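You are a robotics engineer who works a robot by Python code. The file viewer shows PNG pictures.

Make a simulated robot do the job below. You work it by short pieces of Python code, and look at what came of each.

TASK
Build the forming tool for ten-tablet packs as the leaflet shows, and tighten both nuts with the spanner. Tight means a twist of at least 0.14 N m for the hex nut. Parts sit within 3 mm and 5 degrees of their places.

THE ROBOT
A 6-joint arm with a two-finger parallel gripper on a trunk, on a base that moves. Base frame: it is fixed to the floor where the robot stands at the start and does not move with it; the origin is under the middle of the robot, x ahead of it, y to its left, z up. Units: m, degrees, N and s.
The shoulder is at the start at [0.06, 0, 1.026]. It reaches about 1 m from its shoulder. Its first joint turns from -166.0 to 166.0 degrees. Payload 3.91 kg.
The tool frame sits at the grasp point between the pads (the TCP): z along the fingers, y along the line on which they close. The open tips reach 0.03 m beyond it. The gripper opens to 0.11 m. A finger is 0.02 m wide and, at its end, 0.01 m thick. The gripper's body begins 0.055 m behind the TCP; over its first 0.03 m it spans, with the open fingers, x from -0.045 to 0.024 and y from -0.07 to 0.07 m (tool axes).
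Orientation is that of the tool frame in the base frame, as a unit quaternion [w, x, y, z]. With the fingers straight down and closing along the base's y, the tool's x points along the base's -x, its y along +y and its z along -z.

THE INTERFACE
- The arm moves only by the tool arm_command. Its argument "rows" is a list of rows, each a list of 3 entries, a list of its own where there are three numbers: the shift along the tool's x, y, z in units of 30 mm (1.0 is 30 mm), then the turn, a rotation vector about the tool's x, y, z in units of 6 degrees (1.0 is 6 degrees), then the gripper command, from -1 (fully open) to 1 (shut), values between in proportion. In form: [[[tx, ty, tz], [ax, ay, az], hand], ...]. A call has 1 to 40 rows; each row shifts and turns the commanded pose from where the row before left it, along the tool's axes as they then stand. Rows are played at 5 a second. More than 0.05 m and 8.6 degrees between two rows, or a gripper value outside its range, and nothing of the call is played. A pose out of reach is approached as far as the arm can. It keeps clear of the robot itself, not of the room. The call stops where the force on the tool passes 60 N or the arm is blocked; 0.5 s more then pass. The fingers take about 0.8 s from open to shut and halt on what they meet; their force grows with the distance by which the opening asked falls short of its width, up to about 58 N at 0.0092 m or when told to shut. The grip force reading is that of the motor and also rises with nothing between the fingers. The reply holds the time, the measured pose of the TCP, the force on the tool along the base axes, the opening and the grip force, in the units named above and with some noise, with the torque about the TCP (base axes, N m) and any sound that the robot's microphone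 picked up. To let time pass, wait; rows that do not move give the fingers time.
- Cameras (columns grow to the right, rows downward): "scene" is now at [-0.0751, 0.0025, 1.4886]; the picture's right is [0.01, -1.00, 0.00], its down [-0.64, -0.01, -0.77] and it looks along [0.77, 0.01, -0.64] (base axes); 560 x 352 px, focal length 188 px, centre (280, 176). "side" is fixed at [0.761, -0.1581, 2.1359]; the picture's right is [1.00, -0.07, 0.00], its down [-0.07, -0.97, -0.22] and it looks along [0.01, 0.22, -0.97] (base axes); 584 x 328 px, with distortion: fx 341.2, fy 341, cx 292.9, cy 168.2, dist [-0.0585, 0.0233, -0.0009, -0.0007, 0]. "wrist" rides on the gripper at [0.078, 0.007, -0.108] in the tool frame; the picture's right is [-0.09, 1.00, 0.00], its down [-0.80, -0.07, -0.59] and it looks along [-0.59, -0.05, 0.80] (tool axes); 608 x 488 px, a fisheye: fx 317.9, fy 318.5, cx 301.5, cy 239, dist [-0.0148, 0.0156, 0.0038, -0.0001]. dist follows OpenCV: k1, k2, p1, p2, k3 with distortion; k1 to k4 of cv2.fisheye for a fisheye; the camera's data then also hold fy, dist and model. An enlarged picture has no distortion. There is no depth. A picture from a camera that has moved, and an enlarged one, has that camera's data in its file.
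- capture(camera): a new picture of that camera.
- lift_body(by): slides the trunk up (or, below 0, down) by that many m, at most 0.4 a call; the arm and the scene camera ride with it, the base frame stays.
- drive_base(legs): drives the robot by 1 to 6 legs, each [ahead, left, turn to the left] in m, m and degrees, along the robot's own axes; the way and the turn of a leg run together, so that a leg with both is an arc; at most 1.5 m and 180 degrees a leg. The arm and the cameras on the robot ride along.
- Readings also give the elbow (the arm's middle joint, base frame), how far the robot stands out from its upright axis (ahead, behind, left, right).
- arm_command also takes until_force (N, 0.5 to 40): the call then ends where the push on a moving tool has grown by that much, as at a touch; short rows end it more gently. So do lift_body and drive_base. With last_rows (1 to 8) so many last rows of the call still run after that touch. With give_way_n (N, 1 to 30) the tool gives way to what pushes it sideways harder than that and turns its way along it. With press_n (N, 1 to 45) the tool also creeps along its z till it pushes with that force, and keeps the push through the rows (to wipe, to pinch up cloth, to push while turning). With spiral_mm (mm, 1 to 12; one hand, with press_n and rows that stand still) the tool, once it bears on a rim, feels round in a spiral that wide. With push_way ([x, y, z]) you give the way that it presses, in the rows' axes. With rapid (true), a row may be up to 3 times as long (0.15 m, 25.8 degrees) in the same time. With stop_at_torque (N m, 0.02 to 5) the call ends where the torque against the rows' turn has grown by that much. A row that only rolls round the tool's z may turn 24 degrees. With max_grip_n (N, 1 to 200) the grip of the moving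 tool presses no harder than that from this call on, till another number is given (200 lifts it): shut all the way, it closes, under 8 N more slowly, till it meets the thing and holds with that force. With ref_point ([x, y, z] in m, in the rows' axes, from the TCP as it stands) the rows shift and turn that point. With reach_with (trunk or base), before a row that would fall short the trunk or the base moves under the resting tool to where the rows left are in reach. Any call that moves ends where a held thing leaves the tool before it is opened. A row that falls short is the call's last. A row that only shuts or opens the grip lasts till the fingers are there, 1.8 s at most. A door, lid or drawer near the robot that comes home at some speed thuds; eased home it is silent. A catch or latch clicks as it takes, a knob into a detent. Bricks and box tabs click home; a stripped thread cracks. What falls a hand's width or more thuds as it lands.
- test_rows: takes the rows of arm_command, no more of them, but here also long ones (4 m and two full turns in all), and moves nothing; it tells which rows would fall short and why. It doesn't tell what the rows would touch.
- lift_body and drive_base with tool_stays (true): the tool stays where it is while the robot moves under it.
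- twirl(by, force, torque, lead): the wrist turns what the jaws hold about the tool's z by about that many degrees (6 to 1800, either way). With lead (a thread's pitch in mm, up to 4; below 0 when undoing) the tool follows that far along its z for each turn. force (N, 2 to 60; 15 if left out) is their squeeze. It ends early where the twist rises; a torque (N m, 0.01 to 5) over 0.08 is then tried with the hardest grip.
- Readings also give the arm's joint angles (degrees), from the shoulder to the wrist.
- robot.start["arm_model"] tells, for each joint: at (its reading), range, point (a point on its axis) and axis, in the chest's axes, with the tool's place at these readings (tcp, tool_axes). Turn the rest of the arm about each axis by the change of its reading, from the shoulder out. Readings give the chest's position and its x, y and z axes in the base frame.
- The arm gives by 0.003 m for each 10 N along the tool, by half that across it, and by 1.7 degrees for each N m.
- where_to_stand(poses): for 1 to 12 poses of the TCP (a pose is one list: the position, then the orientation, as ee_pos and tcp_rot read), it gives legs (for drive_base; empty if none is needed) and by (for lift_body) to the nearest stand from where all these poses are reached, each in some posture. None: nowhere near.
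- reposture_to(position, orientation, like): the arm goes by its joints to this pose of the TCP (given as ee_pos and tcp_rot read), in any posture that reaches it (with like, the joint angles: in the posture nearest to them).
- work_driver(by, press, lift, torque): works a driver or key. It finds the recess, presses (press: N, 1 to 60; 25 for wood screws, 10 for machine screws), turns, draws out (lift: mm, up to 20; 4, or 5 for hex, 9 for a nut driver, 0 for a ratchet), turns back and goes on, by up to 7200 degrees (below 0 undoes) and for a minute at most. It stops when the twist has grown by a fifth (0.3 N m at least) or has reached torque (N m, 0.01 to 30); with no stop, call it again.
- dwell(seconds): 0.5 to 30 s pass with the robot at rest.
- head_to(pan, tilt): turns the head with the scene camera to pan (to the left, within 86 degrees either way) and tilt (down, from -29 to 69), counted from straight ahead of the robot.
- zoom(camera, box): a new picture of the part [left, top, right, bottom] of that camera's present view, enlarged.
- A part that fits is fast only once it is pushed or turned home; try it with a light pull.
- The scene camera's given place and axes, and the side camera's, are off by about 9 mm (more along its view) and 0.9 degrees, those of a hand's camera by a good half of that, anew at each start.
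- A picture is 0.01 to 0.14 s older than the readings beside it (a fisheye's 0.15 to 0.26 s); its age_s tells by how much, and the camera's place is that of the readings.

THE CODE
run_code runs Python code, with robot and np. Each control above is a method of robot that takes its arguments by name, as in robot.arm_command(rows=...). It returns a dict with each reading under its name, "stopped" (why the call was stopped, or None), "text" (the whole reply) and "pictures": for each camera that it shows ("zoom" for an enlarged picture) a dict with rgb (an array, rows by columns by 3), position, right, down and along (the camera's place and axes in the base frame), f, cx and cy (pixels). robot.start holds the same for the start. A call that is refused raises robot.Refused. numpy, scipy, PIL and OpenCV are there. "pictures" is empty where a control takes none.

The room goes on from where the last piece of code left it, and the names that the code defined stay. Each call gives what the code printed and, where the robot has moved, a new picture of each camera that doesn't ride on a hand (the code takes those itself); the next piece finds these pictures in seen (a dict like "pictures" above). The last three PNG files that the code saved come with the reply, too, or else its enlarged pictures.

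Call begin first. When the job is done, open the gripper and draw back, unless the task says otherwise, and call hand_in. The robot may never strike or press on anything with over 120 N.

Request:
begin()

```text
The code runs in /workdir/runs/start0.
time_s: 0.0
ee_pos: [0.2849, 0.389, 1.1151]
tcp_rot: [0.0, -0.001, 1.0, -0.001]
force: [0.7, 0.7, 0.0]
moment: [-0.02, 0.0, 0.02]
opening: 0.1099
gripper_force: 0.0
joint angles: [-68.3, 20.2, 0.0, 81.9, 0.0, 77.9, 68.3]
elbow: [0.0981, 0.0969, 1.4493]
trunk travel left (down, up): [-0.441, 0.099]
robot x, y, heading: [0.0016, 0.0007, 0.0]
stands out: [0.331, 0.28, 0.46, 0.28]
chest position: [0.0004, 0.0024, 1.0258]
chest axes: [[1.0, 0.0, 0.0], [0.0, 1.0, -0.0012], [0.0, 0.0012, 1.0]]
head pan, tilt: [0.5, 40.0]
at 0 s; pictures: scene, side
```

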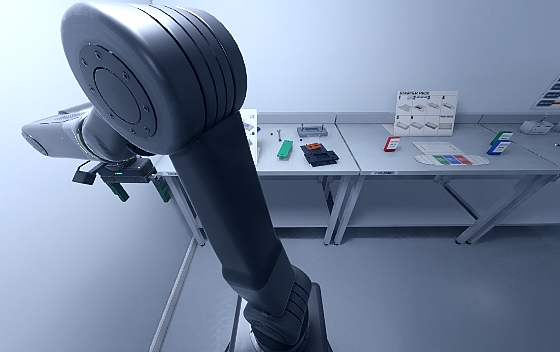

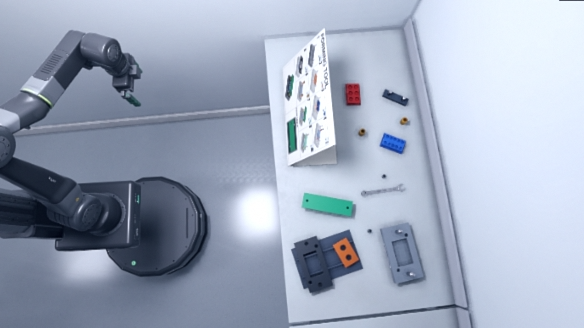

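```python
print(robot.start.keys())
print(robot.start['arm_model'])
print(robot.start['text'])
from PIL import Image
def save(p,name):
    Image.fromarray(np.asarray(p['rgb']).astype(np.uint8)).save(name)
r=robot.zoom(camera='side',box=[270,20,370,175]); save(r['pictures']['zoom'],'a.png'); print(r['pictures']['zoom']['rgb'].shape)
r=robot.zoom(camera='side',box=[330,70,440,170]); save(r['pictures']['zoom'],'b.png')
r=robot.zoom(camera='side',box=[280,165,440,305]); save(r['pictures']['zoom'],'c.png')
print({k:v for k,v in r['pictures']['zoom'].items() if k!='rgb'})
```

```text
dict_keys(['stopped', 'text', 'time_s', 'ee_pos', 'tcp_rot', 'force', 'moment', 'opening', 'gripper_force', 'joint angles', 'elbow', 'trunk travel left (down, up)', 'robot x, y, heading', 'stands out', 'chest position', 'chest axes', 'head pan, tilt', 'pictures', 'arm_model'])
{'at': [-68.29, 20.23, 0.0, 81.92, 0.0, 77.86, 68.28], 'range': [[-164.0, 164.0], [-84.0, 118.0], [0.0, 0.0], [2.0, 152.0], [-164.0, 164.0], [-115.0, 115.0], [-172.0, 172.0]], 'point': [[0.06, -0.001, -0.1799], [0.0599, -0.0012, 0.0001], [0.0764, 0.0401, 0.1212], [0.0976, 0.0928, 0.421], [0.1353, 0.1878, 0.348], [0.2843, 0.3861, 0.2967], [0.2844, 0.3862, 0.2267]], 'axis': [[0.0, 0.0012, -1.0], [-0.9291, 0.3699, 0.0004], [0.0, 0.0, 0.0], [-0.9291, 0.3699, 0.0004], [0.3616, 0.9085, -0.2093], [-0.9291, 0.3699, 0.0004], [0.0, 0.0011, -1.0]], 'slides': [False, False, False, False, False, False, False], 'tcp': [0.2844, 0.3864, 0.0917], 'tool_axes': [[-1.0, -0.0002, 0.0], [-0.0002, 1.0, 0.0011], [0.0, 0.0011, -1.0]]}
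time_s: 0.0
ee_pos: [0.2849, 0.389, 1.1151]
tcp_rot: [0.0, -0.001, 1.0, -0.001]
force: [0.7, 0.7, 0.0]
moment: [-0.02, 0.0, 0.02]
opening: 0.1099
gripper_force: 0.0
joint angles: [-68.3, 20.2, 0.0, 81.9, 0.0, 77.9, 68.3]
elbow: [0.0981, 0.0969, 1.4493]
trunk travel left (down, up): [-0.441, 0.099]
robot x, y, heading: [0.0016, 0.0007, 0.0]
stands out: [0.331, 0.28, 0.46, 0.28]
chest position: [0.0004, 0.0024, 1.0258]
chest axes: [[1.0, 0.0, 0.0], [0.0, 1.0, -0.0012], [0.0, 0.0012, 1.0]]
head pan, tilt: [0.5, 40.0]
(327, 584, 3)
{'position': array([ 0.761 , -0.1581,  2.1359]), 'right': array([ 0.9977, -0.0671,  0.    ]), 'down': array([-0.0654, -0.9724, -0.2241]), 'along': array([ 0.015 ,  0.2236, -0.9746]), 'f': 781.4, 'cx': 134.9, 'cy': 7.4, 'age_s': 0.045}
at 0 s; pictures: a.png, b.png, c.png
```

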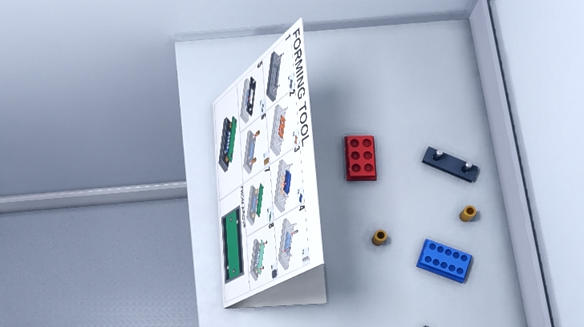

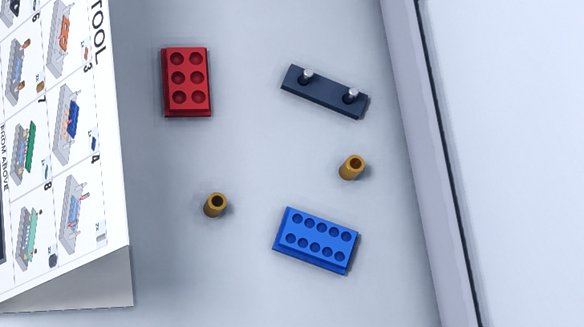

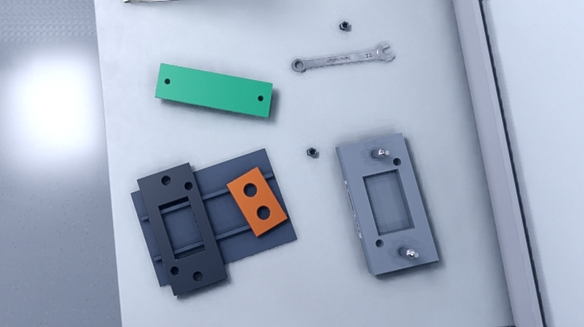

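```python
import cv2, time
from scipy.spatial.transform import Rotation as R
def q2R(q): return R.from_quat([q[1],q[2],q[3],q[0]]).as_matrix()
def R2q(M):
    q=R.from_matrix(M).as_quat(); return [q[3],q[0],q[1],q[2]]
r=robot.capture(camera='wrist'); print(r['text']); print({k:v for k,v in r['pictures']['wrist'].items() if k!='rgb'})
save(r['pictures']['wrist'],'a.png')
r=robot.zoom(camera='scene',box=[230,100,370,185]); save(r['pictures']['zoom'],'b.png')
print({k:v for k,v in r['pictures']['zoom'].items() if k!='rgb'})
print({k:v for k,v in robot.start['pictures']['side'].items() if k!='rgb'})
```

```text
taken
{'position': array([0.2062, 0.3958, 1.2256]), 'right': array([ 0.088 ,  0.9961, -0.001 ]), 'down': array([ 0.8008, -0.0701,  0.5947]), 'along': array([ 0.5923, -0.0531, -0.804 ]), 'f': 317.9, 'cx': 301.5, 'cy': 239.0, 'fy': 318.5, 'dist': array([-0.0148,  0.0156,  0.0038, -0.0001]), 'model': 'fisheye', 'age_s': 0.195}
{'position': array([-0.0751,  0.0025,  1.4886]), 'right': array([ 0.0089, -1.    ,  0.0012]), 'down': array([-0.6422, -0.0066, -0.7665]), 'along': array([ 0.7665,  0.0061, -0.6422]), 'f': 752.5, 'cx': 200.0, 'cy': 310.0, 'age_s': 0.036}
{'position': array([ 0.761 , -0.1581,  2.1359]), 'right': array([ 0.9977, -0.0671,  0.    ]), 'down': array([-0.0654, -0.9724, -0.2241]), 'along': array([ 0.015 ,  0.2236, -0.9746]), 'f': 341.2, 'cx': 292.9, 'cy': 168.2, 'fy': 341.0, 'dist': array([-0.0585,  0.0233, -0.0009, -0.0007,  0.    ]), 'model': 'radial', 'age_s': 0.045}
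at 0 s; pictures: a.png, b.png
```

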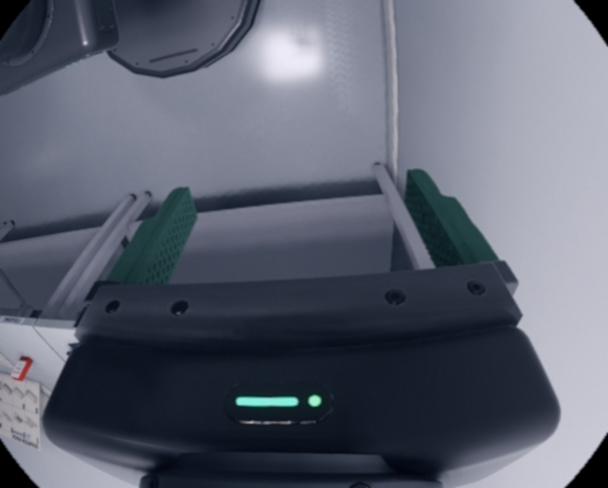

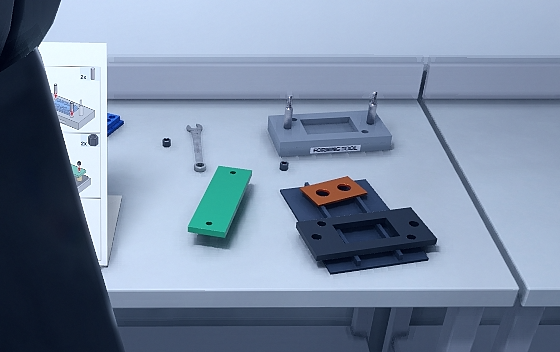

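```python
def ray(p,u,v):
    f=p['f']; fy=p.get('fy',f)
    if p.get('model')=='fisheye':
        K=np.array([[f,0,p['cx']],[0,fy,p['cy']],[0,0,1]])
        xy=cv2.fisheye.undistortPoints(np.array([[[u,v]]],float),K,np.array(p['dist'],float))[0,0]
    elif p.get('model')=='radial':
        K=np.array([[f,0,p['cx']],[0,fy,p['cy']],[0,0,1]])
        xy=cv2.undistortPoints(np.array([[[u,v]]],float),K,np.array(p['dist'],float))[0,0]
    else: xy=[(u-p['cx'])/f,(v-p['cy'])/fy]
    d=np.array(p['right'])*xy[0]+np.array(p['down'])*xy[1]+np.array(p['along'])
    return np.array(p['position'],float),d/np.linalg.norm(d)
def onz(p,u,v,z):
    o,d=ray(p,u,v); return o+d*(z-o[2])/d[2]
def tri(obs):
    A=np.zeros((3,3));b=np.zeros(3);rs=[]
    for p,u,v in obs:
        o,d=ray(p,u,v);M=np.eye(3)-np.outer(d,d);A+=M;b+=M@o;rs.append((o,M))
    x=np.linalg.solve(A,b)
    return x,[round(float(np.linalg.norm(M@(x-o))),4) for o,M in rs]
def proj(p,X):
    X=np.atleast_2d(X)-np.array(p['position'])
    c=np.stack([X@np.array(p['right']),X@np.array(p['down']),X@np.array(p['along'])],1)
    f=p['f']; fy=p.get('fy',f)
    K=np.array([[f,0,p['cx']],[0,fy,p['cy']],[0,0,1]])
    if p.get('model')=='fisheye':
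        return cv2.fisheye.projectPoints(c[None],np.zeros(3),np.zeros(3),K,np.array(p['dist'],float))[0].reshape(-1,2)
    d=np.array(p['dist'],float) if p.get('model')=='radial' else np.zeros(5)
    return cv2.projectPoints(c,np.zeros(3),np.zeros(3),K,d)[0].reshape(-1,2)
np.set_printoptions(precision=4,suppress=True)
ps=r['pictures']['zoom']
pc=robot.zoom(camera='side',box=[280,165,440,305])['pictures']['zoom']
for a,b in [((290,96),(384,152)),((375,93),(415,254)),((284,164),(312,152)),((166,141),(345,26)),((210,222),(167,81)),((233,171),(260,98)),((200,167),(298,66))]:
    print(tri([(ps,*a),(pc,*b)]))
side=robot.start['pictures']['side']
for uv in [(265,40),(288,325),(405,28),(455,305),(325,29),(336,145),(288,165),(283,70),(337,163)]:
    print(uv,onz(side,*uv,0.76))
```

```text
(array([ 1.1353, -0.1359,  0.9489]), [0.0038, 0.0038])
(array([ 1.1618, -0.2846,  0.943 ]), [0.0041, 0.0041])
(array([ 1.0461, -0.1256,  0.869 ]), [0.003, 0.003])
(array([1.1247, 0.0748, 0.8696]), [0.0028, 0.0028])
(array([ 0.8225, -0.001 ,  0.9   ]), [0.0034, 0.0034])
(array([ 0.9671, -0.0375,  0.9   ]), [0.003, 0.003])
(array([1.0404, 0.0143, 0.8657]), [0.0026, 0.0026])
(265, 40) [0.6955 0.7656 0.76  ]
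(288, 325) [ 0.723  -0.4493  0.76  ]
(405, 28) [1.3467 0.7891 0.76  ]
(455, 305) [ 1.3709 -0.4263  0.76  ]
(325, 29) [0.9743 0.8051 0.76  ]
(336, 145) [0.9699 0.2454 0.76  ]
(288, 165) [0.7628 0.1725 0.76  ]
(283, 70) [0.7684 0.6082 0.76  ]
(337, 163) [0.9666 0.1674 0.76  ]
at 0 s; pictures: 007_zoom.png
```

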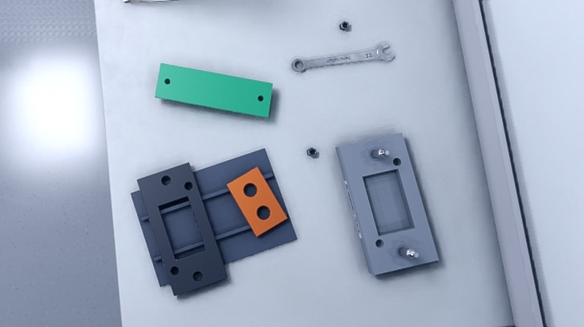

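```python
S={'last':robot.start,'grip':-1.0}
def upd(r,quiet=False):
    if 'ee_pos' in r: S['last']=r
    if not quiet:
        print('t',r.get('time_s'),'pos',r.get('ee_pos'),'ypr',np.round(ypr(q2R(r['tcp_rot'])),1),'F',r.get('force'),'M',r.get('moment'),'open',r.get('opening'),'gf',r.get('gripper_force'),'stop',r.get('stopped'))
        extra=[l for l in r['text'].split('\n') if not any(l.startswith(k) for k in ['time_s','ee_pos','tcp_rot','force:','moment','opening','gripper_force','joint angles','elbow','trunk travel','robot x','stands out','chest','head pan'])]
        if extra: print('   ',extra)
    return r
R0=np.array([[-1,0,0],[0,1,0],[0,0,-1.]])
def ori(yaw=0,pitch=0,roll=0):
    # yaw about base z; pitch>0 tips fingers forward (along yawed x); roll>0 tips fingers to yawed +y
    return R.from_euler('z',yaw,degrees=True).as_matrix()@R.from_euler('y',-pitch,degrees=True).as_matrix()@R.from_euler('x',roll,degrees=True).as_matrix()@R0
def ypr(M):
    e=R.from_matrix(M@R0.T).as_euler('ZYX',degrees=True); return np.array([e[0],-e[1],e[2]])
def cur():
    return np.array(S['last']['ee_pos'],float),q2R(S['last']['tcp_rot'])
def mkrows(p0,Ra,p1,Rb,g,step=0.03,astep=6):
    p1=np.array(p1,float)
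    rv=R.from_matrix(Ra.T@Rb).as_rotvec()
    n=max(1,int(np.ceil(max(np.linalg.norm(p1-p0)/step,np.degrees(np.linalg.norm(rv))/astep))))
    rows=[];Rc=Ra.copy();dR=R.from_rotvec(rv/n).as_matrix()
    for i in range(n):
        rows.append([list(map(float,Rc.T@(p1-p0)/n/0.03)),list(map(float,np.degrees(rv)/n/6)),float(g)])
        Rc=Rc@dR
    return rows
def goto(p=None,Rb=None,g=None,step=0.03,astep=6,quiet=False,still=0,**kw):
    p0,Ra=cur()
    if p is None: p=p0
    if Rb is None: Rb=Ra
    if g is None: g=S['grip']
    S['grip']=g
    rows=mkrows(p0,Ra,p,Rb,g,step,astep)+[[[0,0,0],[0,0,0],float(g)]]*still
    while rows:
        r=robot.arm_command(rows=rows[:40],**kw); rows=rows[40:]
        if r['stopped']: break
    return upd(r,quiet)
def test(p,Rb):
    p0,Ra=cur()
    r=robot.test_rows(rows=mkrows(p0,Ra,p,Rb,S['grip'],0.045,8)[:40]); print(r['text'])
test([0.56,0.36,1.2],ori(0,45))
r=goto([0.56,0.36,1.2],ori(0,45))
print(r['text']); print(r['pictures'].keys())
w=robot.capture(camera='wrist')['pictures']['wrist']; save(w,'a.png')
```

```text
every row is in reach
t 3.1 pos [0.5605, 0.3583, 1.2034] ypr [-0.1 45.   0.1] F [-0.9, 0.3, 0.2] M [-0.01, -0.02, 0.01] open 0.1099 gf 0.1 stop None
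    ["joints allow a turn about the tool's z of: [100.0, -240.0]"]
time_s: 3.1
ee_pos: [0.5605, 0.3583, 1.2034]
tcp_rot: [0.383, 0.0, 0.924, 0.001]
force: [-0.9, 0.3, 0.2]
moment: [-0.01, -0.02, 0.01]
opening: 0.1099
gripper_force: 0.1
joint angles: [-50.7, 26.9, 0.0, 75.5, -42.6, 53.8, 69.4]
elbow: [0.1528, 0.1163, 1.4298]
joints allow a turn about the tool's z of: [100.0, -240.0]
trunk travel left (down, up): [-0.441, 0.099]
robot x, y, heading: [0.0016, 0.0007, 0.0]
stands out: [0.588, 0.28, 0.436, 0.28]
chest position: [-0.0004, 0.0019, 1.0262]
chest axes: [[1.0, 0.0, -0.0006], [0.0, 1.0, -0.0011], [0.0006, 0.0011, 1.0]]
head pan, tilt: [0.5, 40.0]
dict_keys([])
at 3 s; pictures: scene, side, a.png
```

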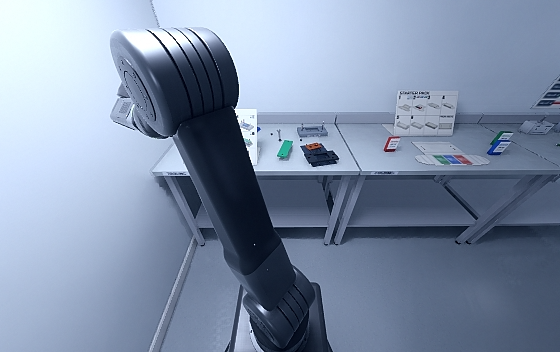

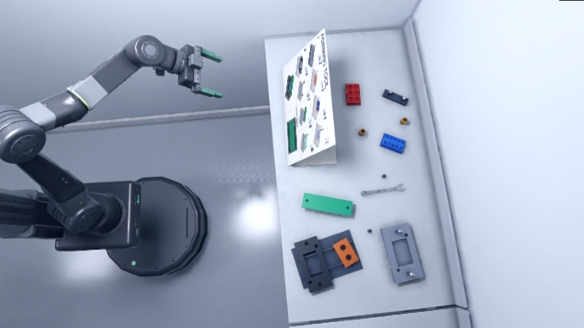

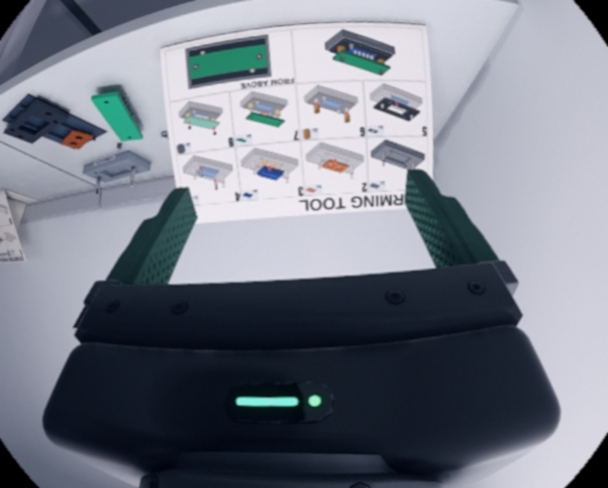

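```python
r=goto([0.58,0.36,1.2],ori(0,53))
def wz(box,name=None,rot=True):
    p=robot.zoom(camera='wrist',box=[int(b) for b in box])['pictures']['zoom']
    if name:
        a=np.asarray(p['rgb']).astype(np.uint8)
        Image.fromarray(a[::-1,::-1] if rot else a).save(name)
    return p
w=robot.capture(camera='wrist')['pictures']['wrist']; save(w,'a.png')
p=wz([150,0,450,200],'b.png'); print(p['rgb'].shape,p['f'])
```

```text
t 4.0 pos [0.5795, 0.3607, 1.1967] ypr [-0.  53.  -0.3] F [0.2, -0.1, -0.7] M [0.0, -0.03, -0.01] open 0.1099 gf 0.0 stop None
    ["joints allow a turn about the tool's z of: [90.0, -250.0]"]
(608, 608, 3) 465.9
at 4 s; pictures: scene, side, a.png, b.png
```

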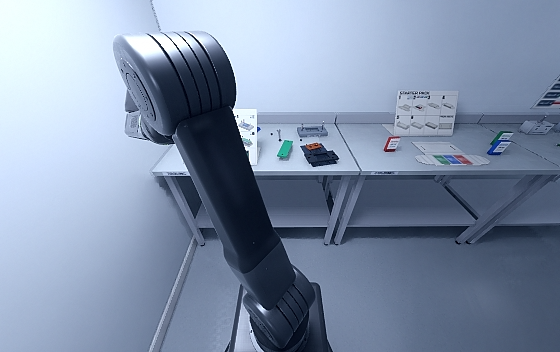

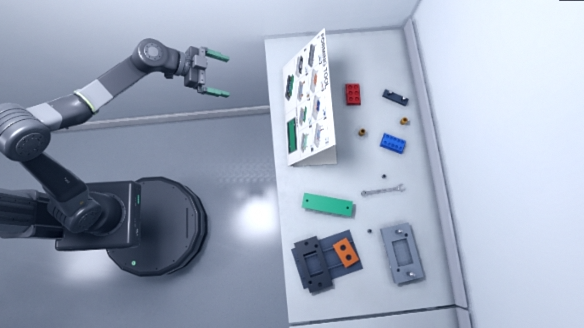

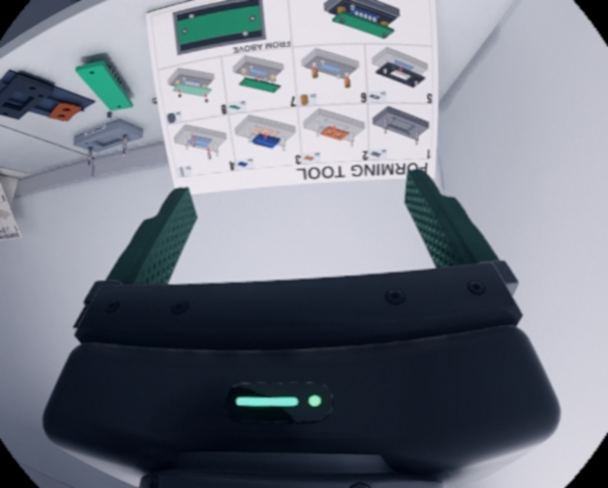

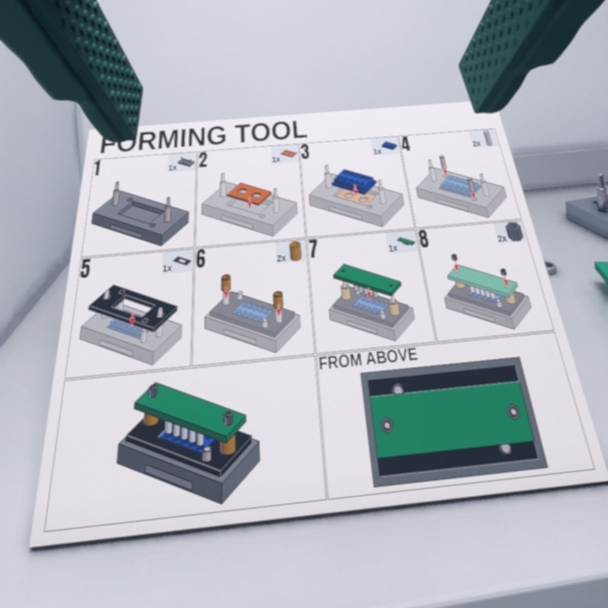

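```python
def wzi(box):
    p=wz(box); return np.asarray(p['rgb']).astype(np.uint8)[::-1,::-1]
ims=[wzi([cx-40,cy-40,cx+40,cy+40]) for cx,cy in [(402,130),(335,133),(266,138),(200,145),(400,73),(332,75),(260,82),(193,92)]]
Image.fromarray(np.vstack([np.hstack(ims[0:2]),np.hstack(ims[2:4])])).save('a.png')
Image.fromarray(np.vstack([np.hstack(ims[4:6]),np.hstack(ims[6:8])])).save('b.png')
r=goto([0.58,0.36,1.2],ori(0,45))
ims=[wzi([cx-55,cy-55,cx+55,cy+55]) for cx,cy in [(360,55),(230,62)]]
Image.fromarray(np.hstack(ims)).save('c.png')
```

```text
t 4.8 pos [0.5803, 0.3596, 1.2016] ypr [-0.3 44.9  0.4] F [0.3, 0.5, 0.7] M [0.01, 0.0, -0.04] open 0.1099 gf 0.0 stop None
    ["joints allow a turn about the tool's z of: [100.0, -240.0]"]
at 5 s; pictures: scene, side, a.png, b.png, c.png
```

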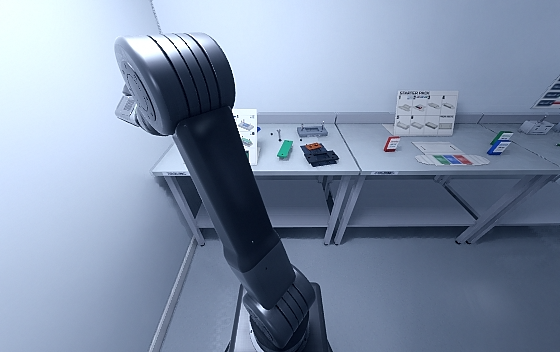

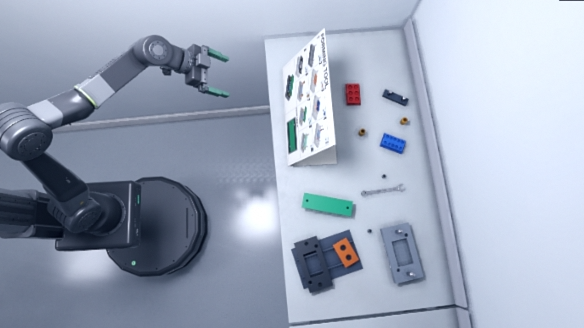

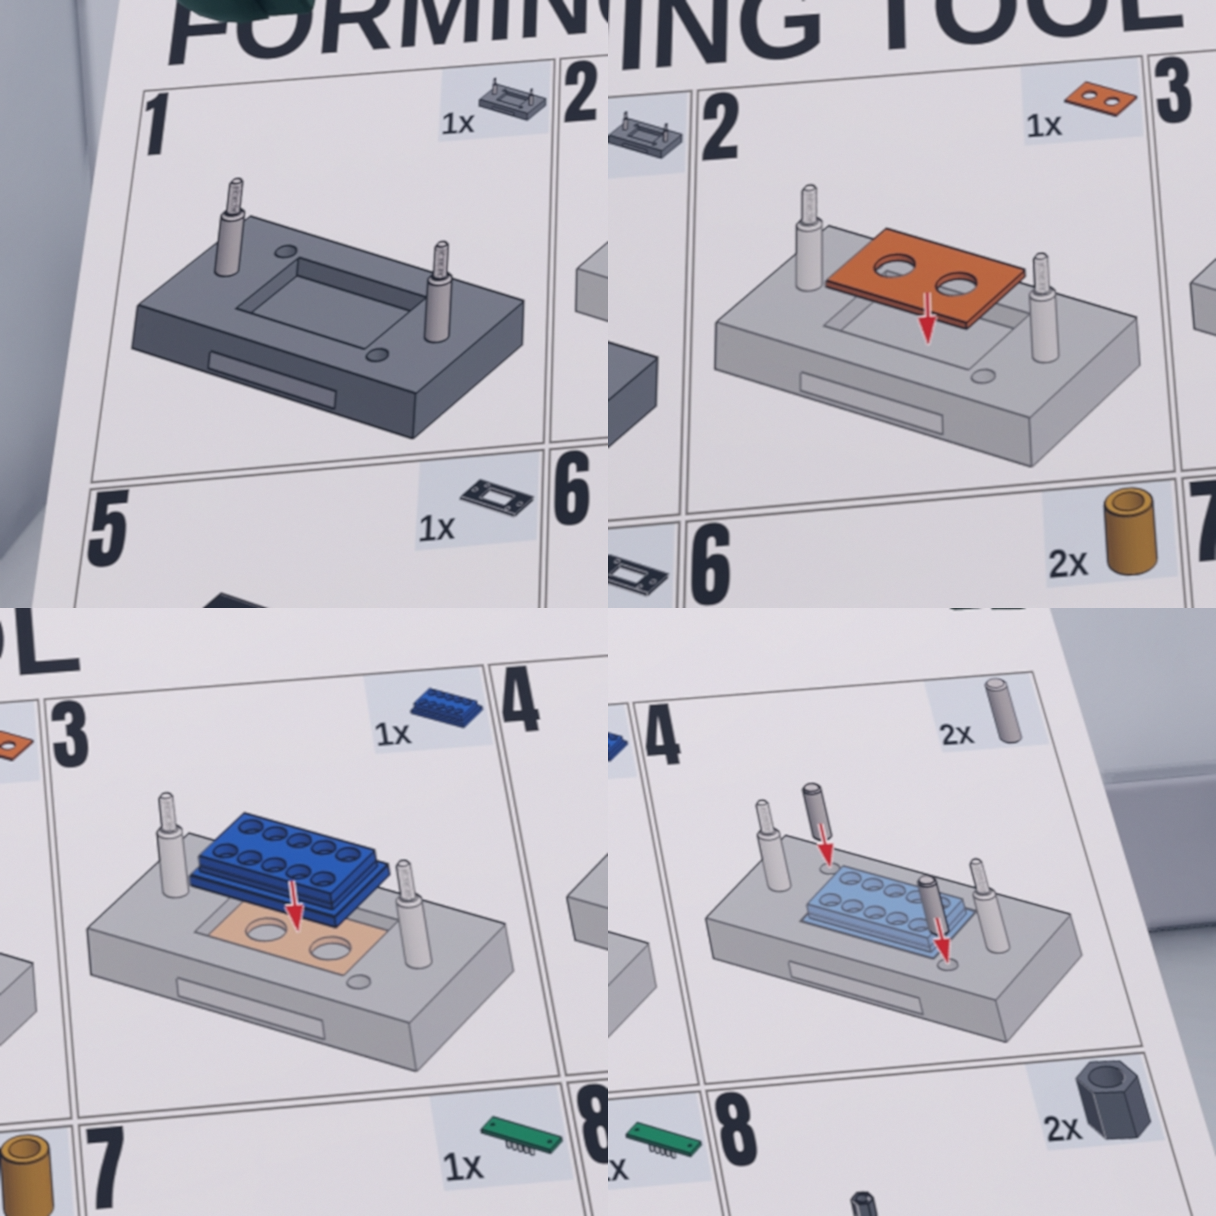

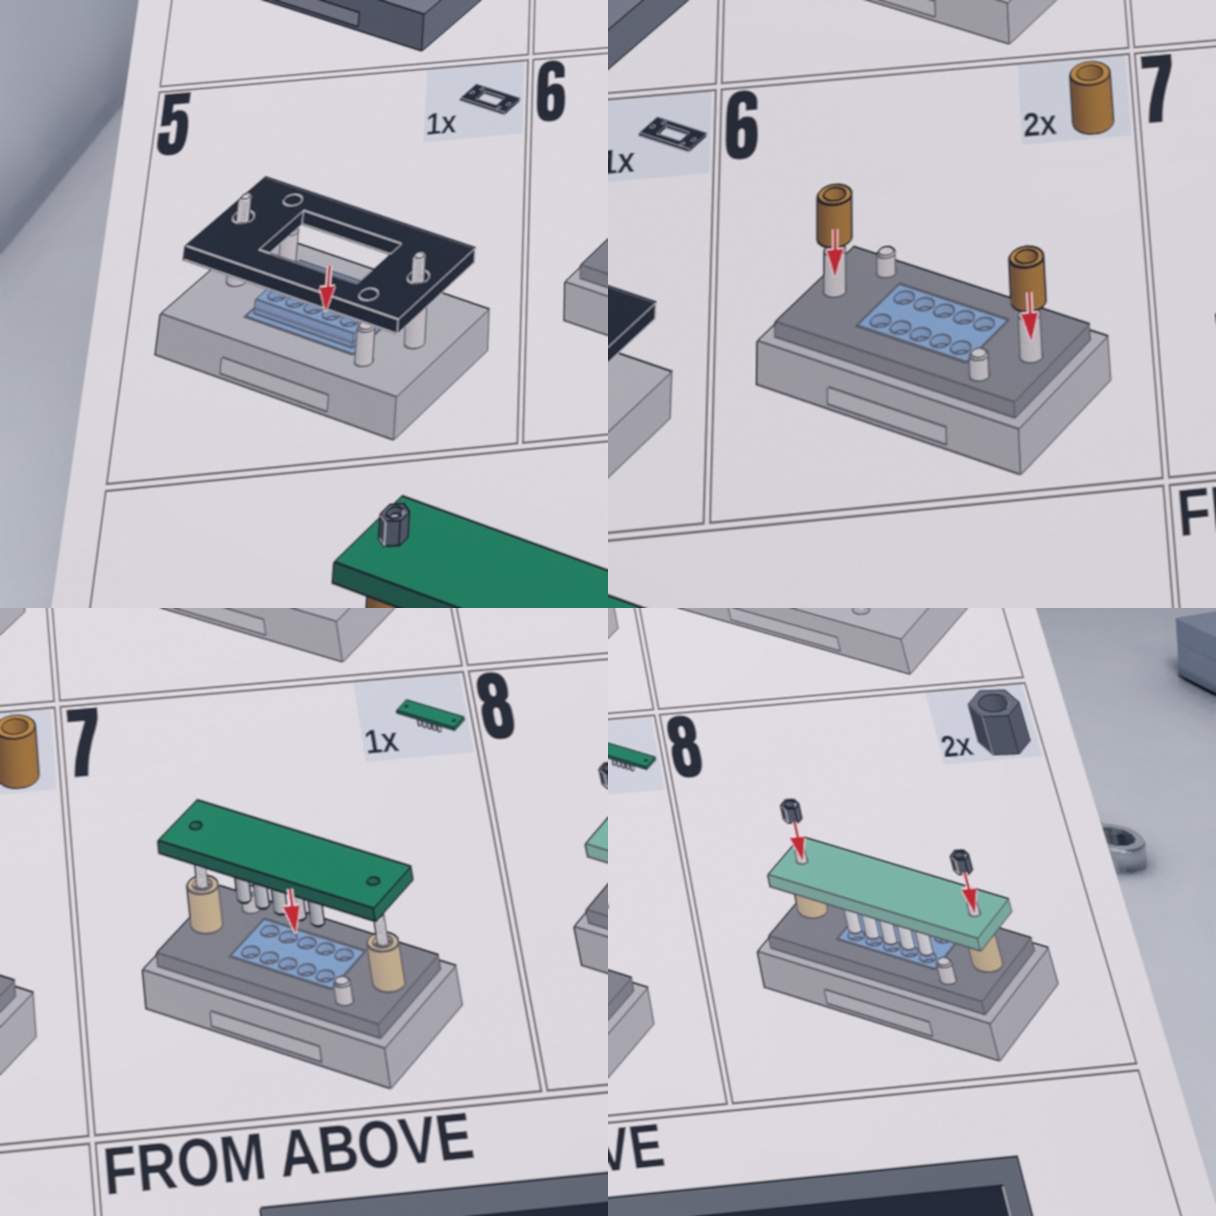

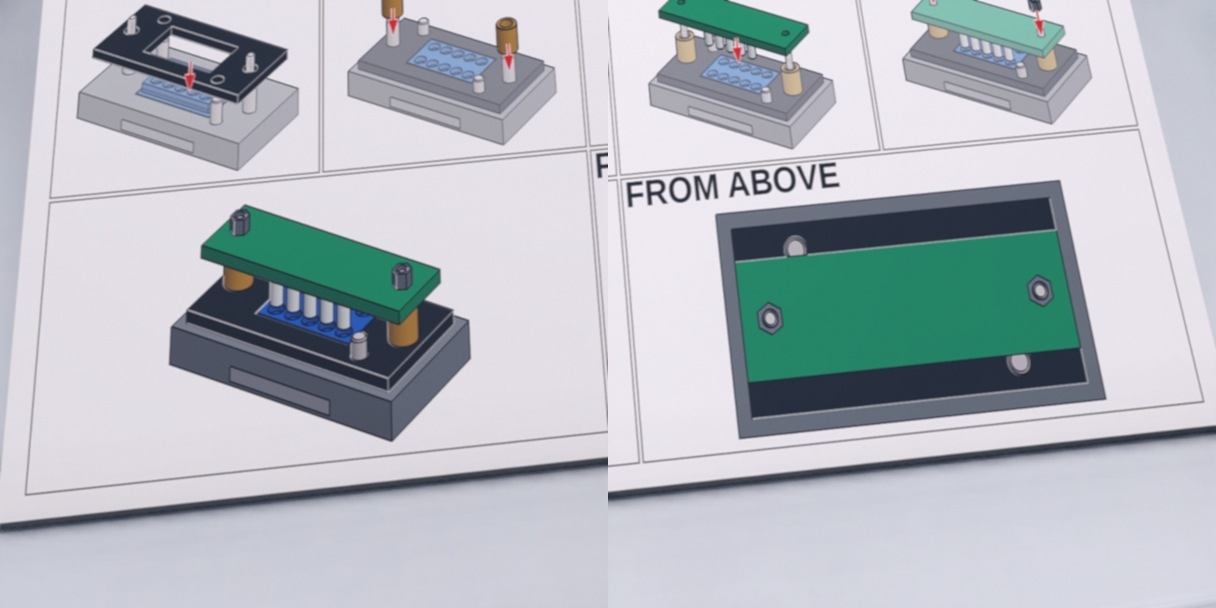

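```python
r=goto([0.58,0.36,1.2],ori(0,53),quiet=True)
pl=wz([150,0,450,200],'a.png',rot=False)
pa=robot.zoom(camera='side',box=[270,20,370,175])['pictures']['zoom']; save(pa,'b.png')
p=robot.zoom(camera='scene',box=[140,130,420,330])['pictures']['zoom']; save(p,'c.png'); psc=p
```

```text
at 6 s; pictures: scene, side, a.png, b.png, c.png
```

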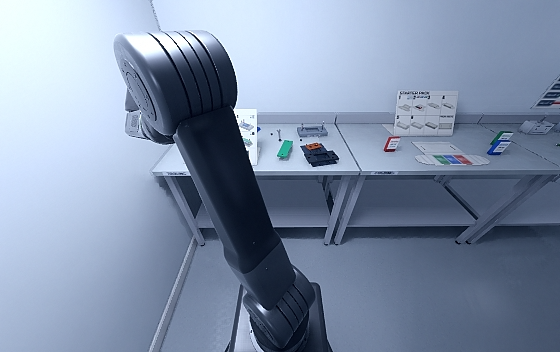

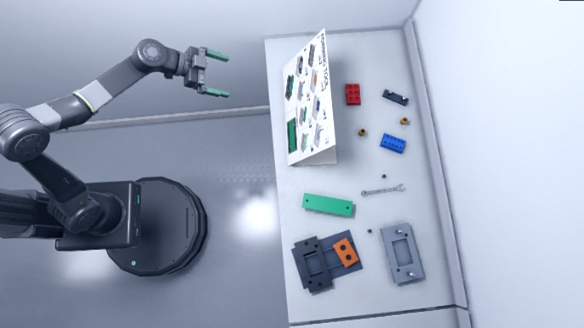

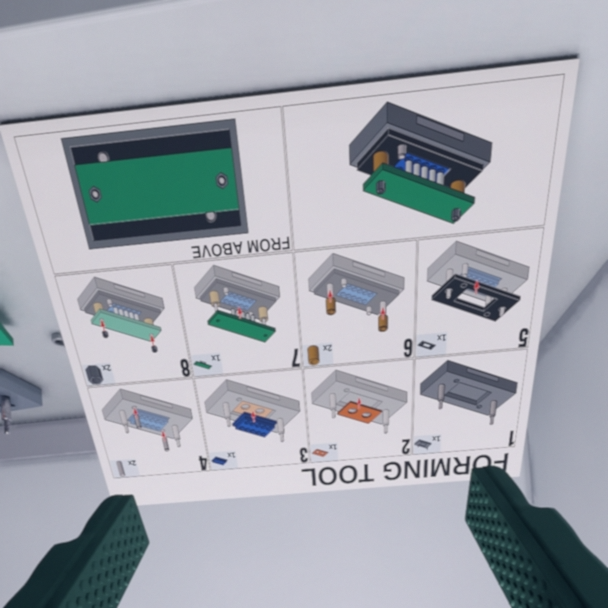

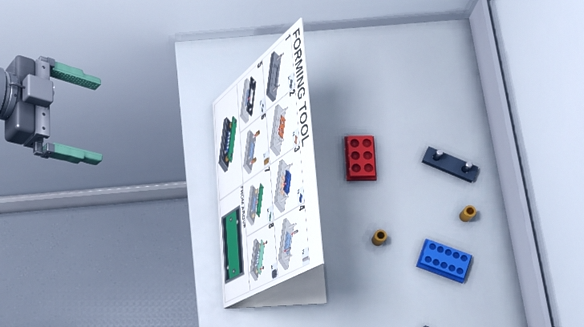

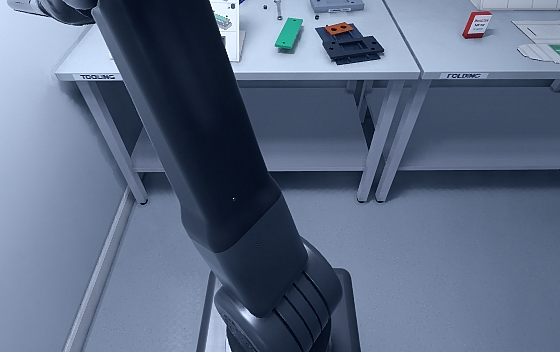

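```python
print('BL',tri([(pl,579,57),(pa,213,103)]))
print('BR',tri([(pl,0,123),(pa,224,306)]))
print('TR',tri([(pl,112,506),(pa,325,263)]))
print('TL',tri([(pl,520,482),(pa,301,17)]))
for uv in [(327,303),(360,158),(380,237),(468,213),(445,260),(437,155),(467,167),(175,42),(198,325)]: print(uv,onz(pa,*uv,0.87))
for uv in [(55,72),(420,70),(240,71)]: print('edge',onz(psc,*uv,0.86))
for uv in [(143,204),(363,202)]: print('feet',onz(psc,*uv,0.0))
for z in (0.15,0.2,0.25,0.3): print('shelf',onz(psc,300,168,z))
for X,pose in [('pin',[1.21,0.42,0.9]),('base',[1.15,-0.21,0.9])]:
    print(robot.where_to_stand(poses=[pose+R2q(ori(0))])['text'])
```

```text
BL (array([0.7668, 0.5543, 0.8707]), [0.0012, 0.0012])
BR (array([0.7634, 0.1495, 0.864 ]), [0.0017, 0.0017])
TR (array([0.916, 0.142, 1.116]), [0.0015, 0.0015])
TL (array([0.9162, 0.5541, 1.1257]), [0.0003, 0.0003])
(327, 303) [0.9507 0.1397 0.87  ]
(360, 158) [1.0415 0.421  0.87  ]
(380, 237) [1.0618 0.2596 0.87  ]
(468, 213) [1.2328 0.2958 0.87  ]
(445, 260) [1.1772 0.2069 0.87  ]
(437, 155) [1.1899 0.4173 0.87  ]
(467, 167) [1.244  0.3887 0.87  ]
(175, 42) [0.6991 0.6952 0.87  ]
(198, 325) [0.7128 0.1145 0.87  ]
edge [0.7109 0.695  0.86  ]
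edge [ 0.7323 -0.4221  0.86  ]
edge [0.7216 0.1315 0.86  ]
feet [0.7661 0.6723 0.    ]
feet [ 0.7868 -0.3961  0.    ]
shelf [ 0.8741 -0.0864  0.15  ]
shelf [ 0.8386 -0.0831  0.2   ]
shelf [ 0.8032 -0.0798  0.25  ]
shelf [ 0.7678 -0.0764  0.3   ]
legs: [[0.45, 0.375, 0.0]]
by: 0.0
legs: [[0.45, -0.15, 0.0]]
by: 0.0
at 6 s; pictures: scene, side
```

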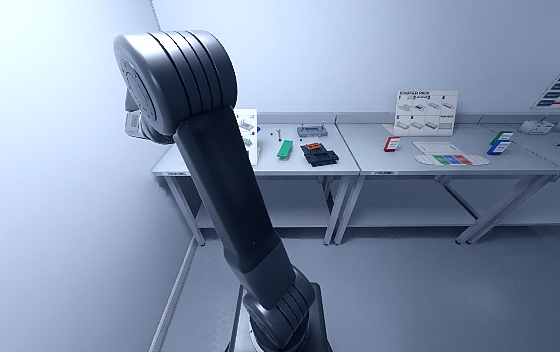

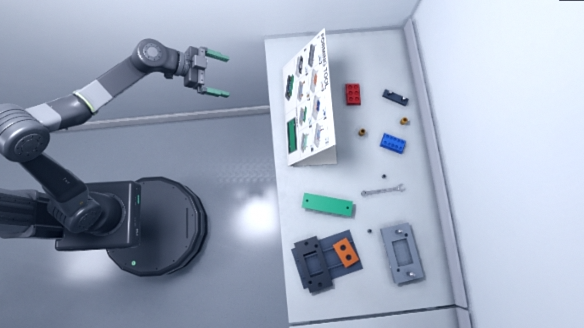

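```python
r=goto([0.45,0.1,1.2],ori(0,0),step=0.04)
r=goto([0.42,-0.2,1.2],ori(0,0),step=0.04)
r=upd(robot.lift_body(by=0.06))
r=upd(robot.drive_base(legs=[[0.40,0.1,0]]))
print(r['text'])
```

```text
t 8.3 pos [0.4529, 0.0971, 1.202] ypr [ 0.5  0.2 -0.2] F [-0.4, 0.0, 0.7] M [0.02, 0.01, 0.02] open 0.1099 gf 0.1 stop None
    ["joints allow a turn about the tool's z of: [150.0, -190.0]"]
t 11.1 pos [0.4179, -0.1972, 1.1986] ypr [-0.2 -0.   0.2] F [-0.1, 0.2, -0.3] M [-0.01, 0.04, 0.01] open 0.1099 gf 0.1 stop None
    ["joints allow a turn about the tool's z of: [190.0, -150.0]"]
t 12.4 pos [0.4195, -0.1993, 1.2586] ypr [-0.2 -0.   0.2] F [0.5, -1.5, 1.1] M [-0.01, -0.01, 0.0] open 0.1099 gf 0.1 stop None
t 15.2 pos [0.8244, -0.1021, 1.2585] ypr [-0.3 -0.1  0.2] F [-0.2, -0.6, 1.3] M [0.01, 0.0, -0.02] open 0.1099 gf 0.1 stop None
time_s: 15.2
ee_pos: [0.8244, -0.1021, 1.2585]
tcp_rot: [-0.001, 0.003, 1.0, 0.002]
force: [-0.2, -0.6, 1.3]
moment: [0.01, 0.0, -0.02]
opening: 0.1099
gripper_force: 0.1
joint angles: [19.9, 12.6, 0.0, 77.5, 0.2, 90.0, -19.7]
elbow: [0.508, 0.0802, 1.5164]
trunk travel left (down, up): [-0.5, 0.04]
robot x, y, heading: [0.405, 0.1, -0.0]
stands out: [0.481, 0.28, 0.28, 0.28]
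chest position: [0.4065, 0.0975, 1.0835]
chest axes: [[1.0, -0.0015, -0.0006], [0.0015, 1.0, 0.0004], [0.0006, -0.0004, 1.0]]
head pan, tilt: [0.5, 40.0]
at 15 s; pictures: scene, side
```

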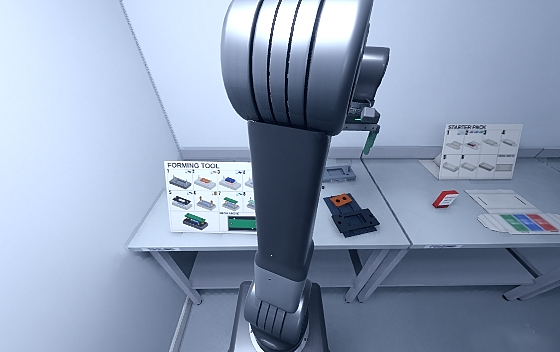

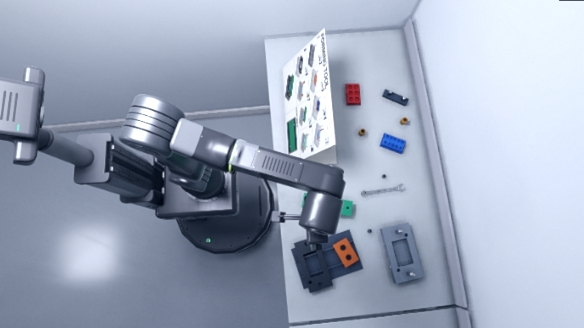

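```python
for i in range(4): upd(robot.dwell(seconds=0.5))
r=robot.head_to(pan=-30,tilt=65)
p=robot.capture(camera='scene')['pictures']['scene']; save(p,'a.png'); print({k:v for k,v in p.items() if k!='rgb'})
for X,pose in [('pin',[1.23,0.39,0.89]),('base',[1.15,-0.21,0.9])]:
    print(robot.where_to_stand(poses=[pose+R2q(ori(0))])['text'])
test([1.15,-0.21,0.9],ori(0))
```

```text
t 15.7 pos [0.8243, -0.102, 1.2587] ypr [-0.3 -0.   0.2] F [0.1, -0.3, -0.1] M [-0.01, 0.01, 0.03] open 0.1099 gf 0.2 stop None
    ['mean force: [0.01, -0.08, -0.29]']
t 16.2 pos [0.8243, -0.102, 1.2587] ypr [-0.3 -0.   0.2] F [-0.8, 0.1, 0.4] M [0.0, 0.02, 0.0] open 0.1099 gf 0.0 stop None
    ['mean force: [0.44, 0.28, 0.28]']
t 16.8 pos [0.8243, -0.102, 1.2587] ypr [-0.3 -0.   0.2] F [-0.9, 0.5, -1.1] M [-0.03, 0.0, 0.02] open 0.1099 gf 0.1 stop None
    ['mean force: [0.53, -0.02, -0.22]']
t 17.3 pos [0.8242, -0.1021, 1.2587] ypr [-0.3 -0.   0.2] F [-0.3, 0.1, 0.3] M [-0.01, -0.01, 0.02] open 0.1099 gf 0.0 stop None
    ['mean force: [0.41, 0.08, -0.03]']
{'position': array([0.2941, 0.0645, 1.512 ]), 'right': array([-0.499 , -0.8666, -0.0002]), 'down': array([-0.7848,  0.452 , -0.4239]), 'along': array([ 0.3675, -0.2114, -0.9057]), 'f': 188.1, 'cx': 280.0, 'cy': 176.0, 'age_s': 0.043}
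legs: [[0.075, 0.15, 0.0]]
by: 0.0
legs: [[0.075, -0.15, 0.0]]
by: 0.0
every row is in reach
at 19 s; pictures: scene, side, a.png
```

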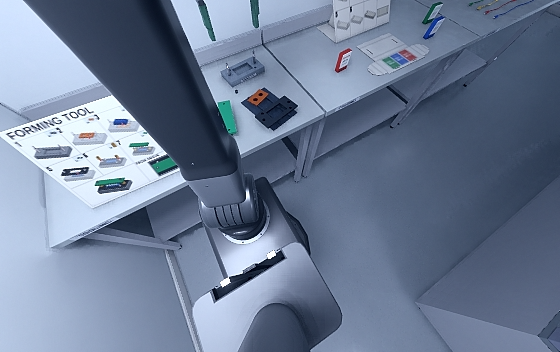

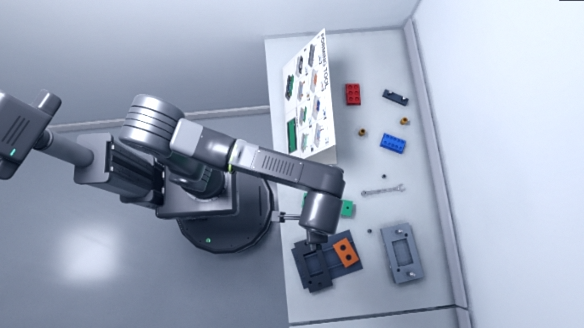

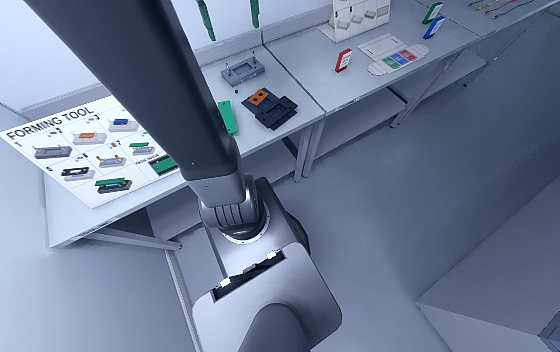

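```python
r=upd(robot.drive_base(legs=[[0.05,-0.12,0]])); print(r['robot x, y, heading'])
robot.head_to(pan=-15,tilt=45)
def mv(p=None,Rb=None,g=None,step=0.04,astep=8,quiet=False,fix=True,**kw):
    p0,Ra=cur()
    p=p0 if p is None else np.array(p,float); Rb=Ra if Rb is None else Rb
    r=goto(p,Rb,g,step,astep,quiet=True,still=2,**kw)
    if fix and not r['stopped']:
        for i in range(2):
            p1,R1=cur()
            if np.linalg.norm(p1-p)>0.0004 or np.degrees(R.from_matrix(R1.T@Rb).magnitude())>0.25:
                if np.linalg.norm(p1-p)>0.02: break
                r=goto(p,Rb,g,quiet=True,still=2)
    return upd(r,quiet)
r=goto([0.93,-0.12,1.1],ori(0,0),still=2)
upd(robot.dwell(seconds=0.5))
r=mv([0.93,-0.12,1.1],ori(0,0))
w=robot.capture(camera='wrist')['pictures']['wrist']; save(w,'a.png')
```

```text
t 20.3 pos [0.8755, -0.2218, 1.2583] ypr [-0.3 -0.   0.2] F [0.4, -0.4, -0.5] M [-0.03, 0.0, 0.05] open 0.1099 gf 0.2 stop None
[0.4573, -0.0201, -0.2]
t 24.0 pos [0.9281, -0.12, 1.1005] ypr [ 0.2 -0.2  0.2] F [0.3, 0.7, 0.5] M [0.0, -0.02, 0.0] open 0.1099 gf 0.1 stop None
    ['mean force: [0.09, 0.35, -0.39]', "joints allow a turn about the tool's z of: [170.0, -160.0]"]
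t 24.5 pos [0.9281, -0.12, 1.1005] ypr [ 0.2 -0.2  0.2] F [0.4, -0.3, 0.5] M [0.0, 0.01, 0.01] open 0.1099 gf 0.0 stop None
    ['mean force: [0.09, -0.18, -0.01]']
t 26.6 pos [0.9296, -0.1199, 1.0996] ypr [ 0.1 -0.5 -0.2] F [-0.7, 0.0, 0.1] M [-0.01, 0.01, 0.03] open 0.1099 gf 0.1 stop None
    ['mean force: [0.08, -0.07, 0.06]', "joints allow a turn about the tool's z of: [170.0, -160.0]"]
at 27 s; pictures: scene, side, a.png
```

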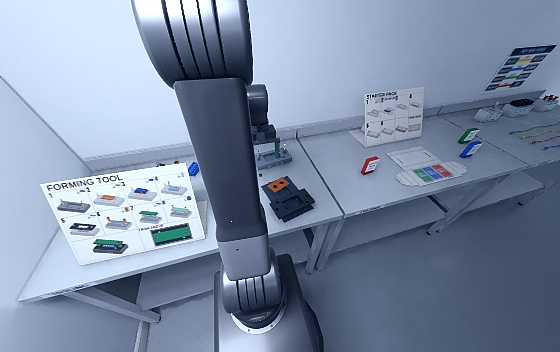

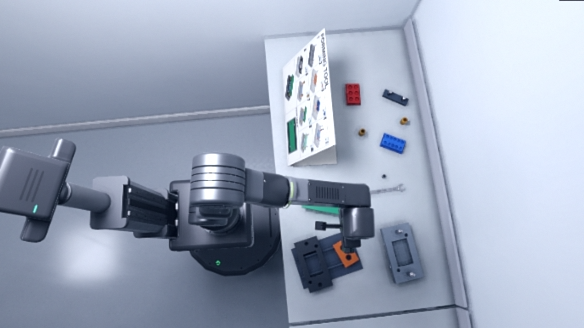

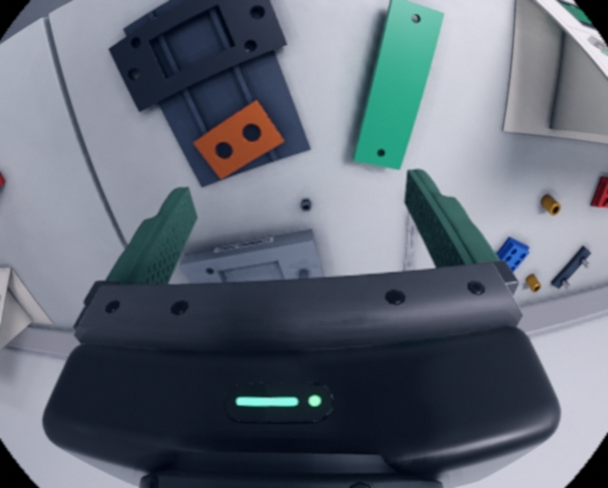

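```python
def rel(d=(0,0,0),rv=(0,0,0),g=None,n=1,still=2,quiet=False,**kw):
    # d in base axes (m), rv rotation vector in base axes (deg)
    p0,Ra=cur()
    if g is None: g=S['grip']
    S['grip']=g
    Rb=R.from_rotvec(np.radians(rv)).as_matrix()@Ra
    dn=np.linalg.norm(d); an=np.linalg.norm(rv)
    rows=mkrows(p0,Ra,p0+np.array(d,float),Rb,g,min(0.04,dn/n+1e-9) if dn>0 else 0.04,min(8,an/n+1e-9) if an>0 else 8)+[[[0,0,0],[0,0,0],float(g)]]*still
    return upd(robot.arm_command(rows=rows,**kw),quiet)
for d in [(0.0005,0,0)]*4+[(-0.0005,0,0)]*4+[(0,0.0005,0)]*3+[(0,-0.0005,0)]*3+[(0,0,0.0005)]*3+[(0,0,-0.0005)]*3+[(0,0,0)]*2:
    r=rel(d,quiet=True); print(d,r['ee_pos'],r['tcp_rot'],r['joint angles'],r['time_s'])
```

```text
(0.0005, 0, 0) [0.9304, -0.1205, 1.0999] [-0.004, -0.001, 1.0, -0.002] [4.1, 22.0, 0.0, 92.8, -0.4, 65.6, -4.2] 27.7
(0.0005, 0, 0) [0.9302, -0.1204, 1.0995] [-0.004, -0.001, 1.0, -0.002] [4.1, 22.0, 0.0, 92.9, -0.4, 65.5, -4.2] 28.4
(0.0005, 0, 0) [0.9302, -0.1204, 1.0995] [-0.004, -0.001, 1.0, -0.002] [4.1, 22.0, 0.0, 92.9, -0.4, 65.5, -4.2] 29.1
(0.0005, 0, 0) [0.9309, -0.12, 1.1012] [-0.004, -0.001, 1.0, -0.002] [4.2, 22.2, 0.0, 92.6, -0.4, 65.6, -4.2] 29.8
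(-0.0005, 0, 0) [0.9309, -0.12, 1.1011] [-0.004, -0.001, 1.0, -0.002] [4.2, 22.2, 0.0, 92.6, -0.4, 65.6, -4.2] 30.5
(-0.0005, 0, 0) [0.931, -0.1198, 1.099] [-0.004, -0.001, 1.0, -0.002] [4.1, 22.1, 0.0, 92.8, -0.4, 65.4, -4.2] 31.2
(-0.0005, 0, 0) [0.9311, -0.1199, 1.0991] [-0.004, -0.001, 1.0, -0.002] [4.1, 22.1, 0.0, 92.8, -0.4, 65.5, -4.2] 31.9
(-0.0005, 0, 0) [0.9298, -0.1211, 1.1001] [-0.004, -0.001, 1.0, -0.002] [4.2, 21.9, 0.0, 93.0, -0.4, 65.5, -4.3] 32.6
(0, 0.0005, 0) [0.9299, -0.1185, 1.0992] [-0.004, -0.001, 1.0, -0.002] [4.1, 22.0, 0.0, 93.0, -0.4, 65.4, -4.2] 33.3
(0, 0.0005, 0) [0.9299, -0.1185, 1.0992] [-0.004, -0.001, 1.0, -0.002] [4.1, 22.0, 0.0, 93.0, -0.4, 65.4, -4.2] 34.0
(0, 0.0005, 0) [0.9304, -0.1177, 1.099] [-0.004, -0.001, 1.0, -0.002] [4.0, 21.9, 0.0, 93.0, -0.4, 65.5, -4.0] 34.7
(0, -0.0005, 0) [0.9285, -0.1191, 1.0989] [-0.004, -0.001, 1.0, -0.002] [4.1, 21.9, 0.0, 93.1, -0.4, 65.4, -4.2] 35.4
(0, -0.0005, 0) [0.9285, -0.1191, 1.0989] [-0.004, -0.001, 1.0, -0.002] [4.1, 21.9, 0.0, 93.1, -0.4, 65.4, -4.2] 36.1
(0, -0.0005, 0) [0.9285, -0.1191, 1.0989] [-0.004, -0.001, 1.0, -0.002] [4.1, 21.9, 0.0, 93.1, -0.4, 65.4, -4.2] 36.8
(0, 0, 0.0005) [0.9284, -0.119, 1.0994] [-0.004, -0.001, 1.0, -0.002] [4.1, 21.9, 0.0, 93.1, -0.4, 65.5, -4.2] 37.5
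(0, 0, 0.0005) [0.9299, -0.1204, 1.1014] [-0.004, -0.001, 1.0, -0.002] [4.2, 21.9, 0.0, 92.9, -0.4, 65.6, -4.3] 38.2
(0, 0, 0.0005) [0.9298, -0.1203, 1.1019] [-0.004, -0.001, 1.0, -0.002] [4.2, 21.9, 0.0, 92.9, -0.4, 65.6, -4.3] 38.9
(0, 0, -0.0005) [0.9298, -0.1203, 1.1019] [-0.004, -0.001, 1.0, -0.002] [4.2, 21.9, 0.0, 92.9, -0.4, 65.6, -4.3] 39.6
(0, 0, -0.0005) [0.9296, -0.1203, 1.1013] [-0.004, -0.001, 1.0, -0.002] [4.2, 21.9, 0.0, 93.0, -0.4, 65.6, -4.3] 40.3
(0, 0, -0.0005) [0.9289, -0.1205, 1.1001] [-0.004, -0.001, 1.0, -0.002] [4.2, 22.0, 0.0, 93.0, -0.4, 65.4, -4.3] 41.0
(0, 0, 0) [0.9289, -0.1205, 1.1002] [-0.004, -0.001, 1.0, -0.002] [4.2, 22.0, 0.0, 93.0, -0.4, 65.4, -4.3] 41.7
(0, 0, 0) [0.9289, -0.1205, 1.1002] [-0.004, -0.001, 1.0, -0.002] [4.2, 22.0, 0.0, 93.0, -0.4, 65.4, -4.3] 42.4
at 42 s; pictures: scene, side
```

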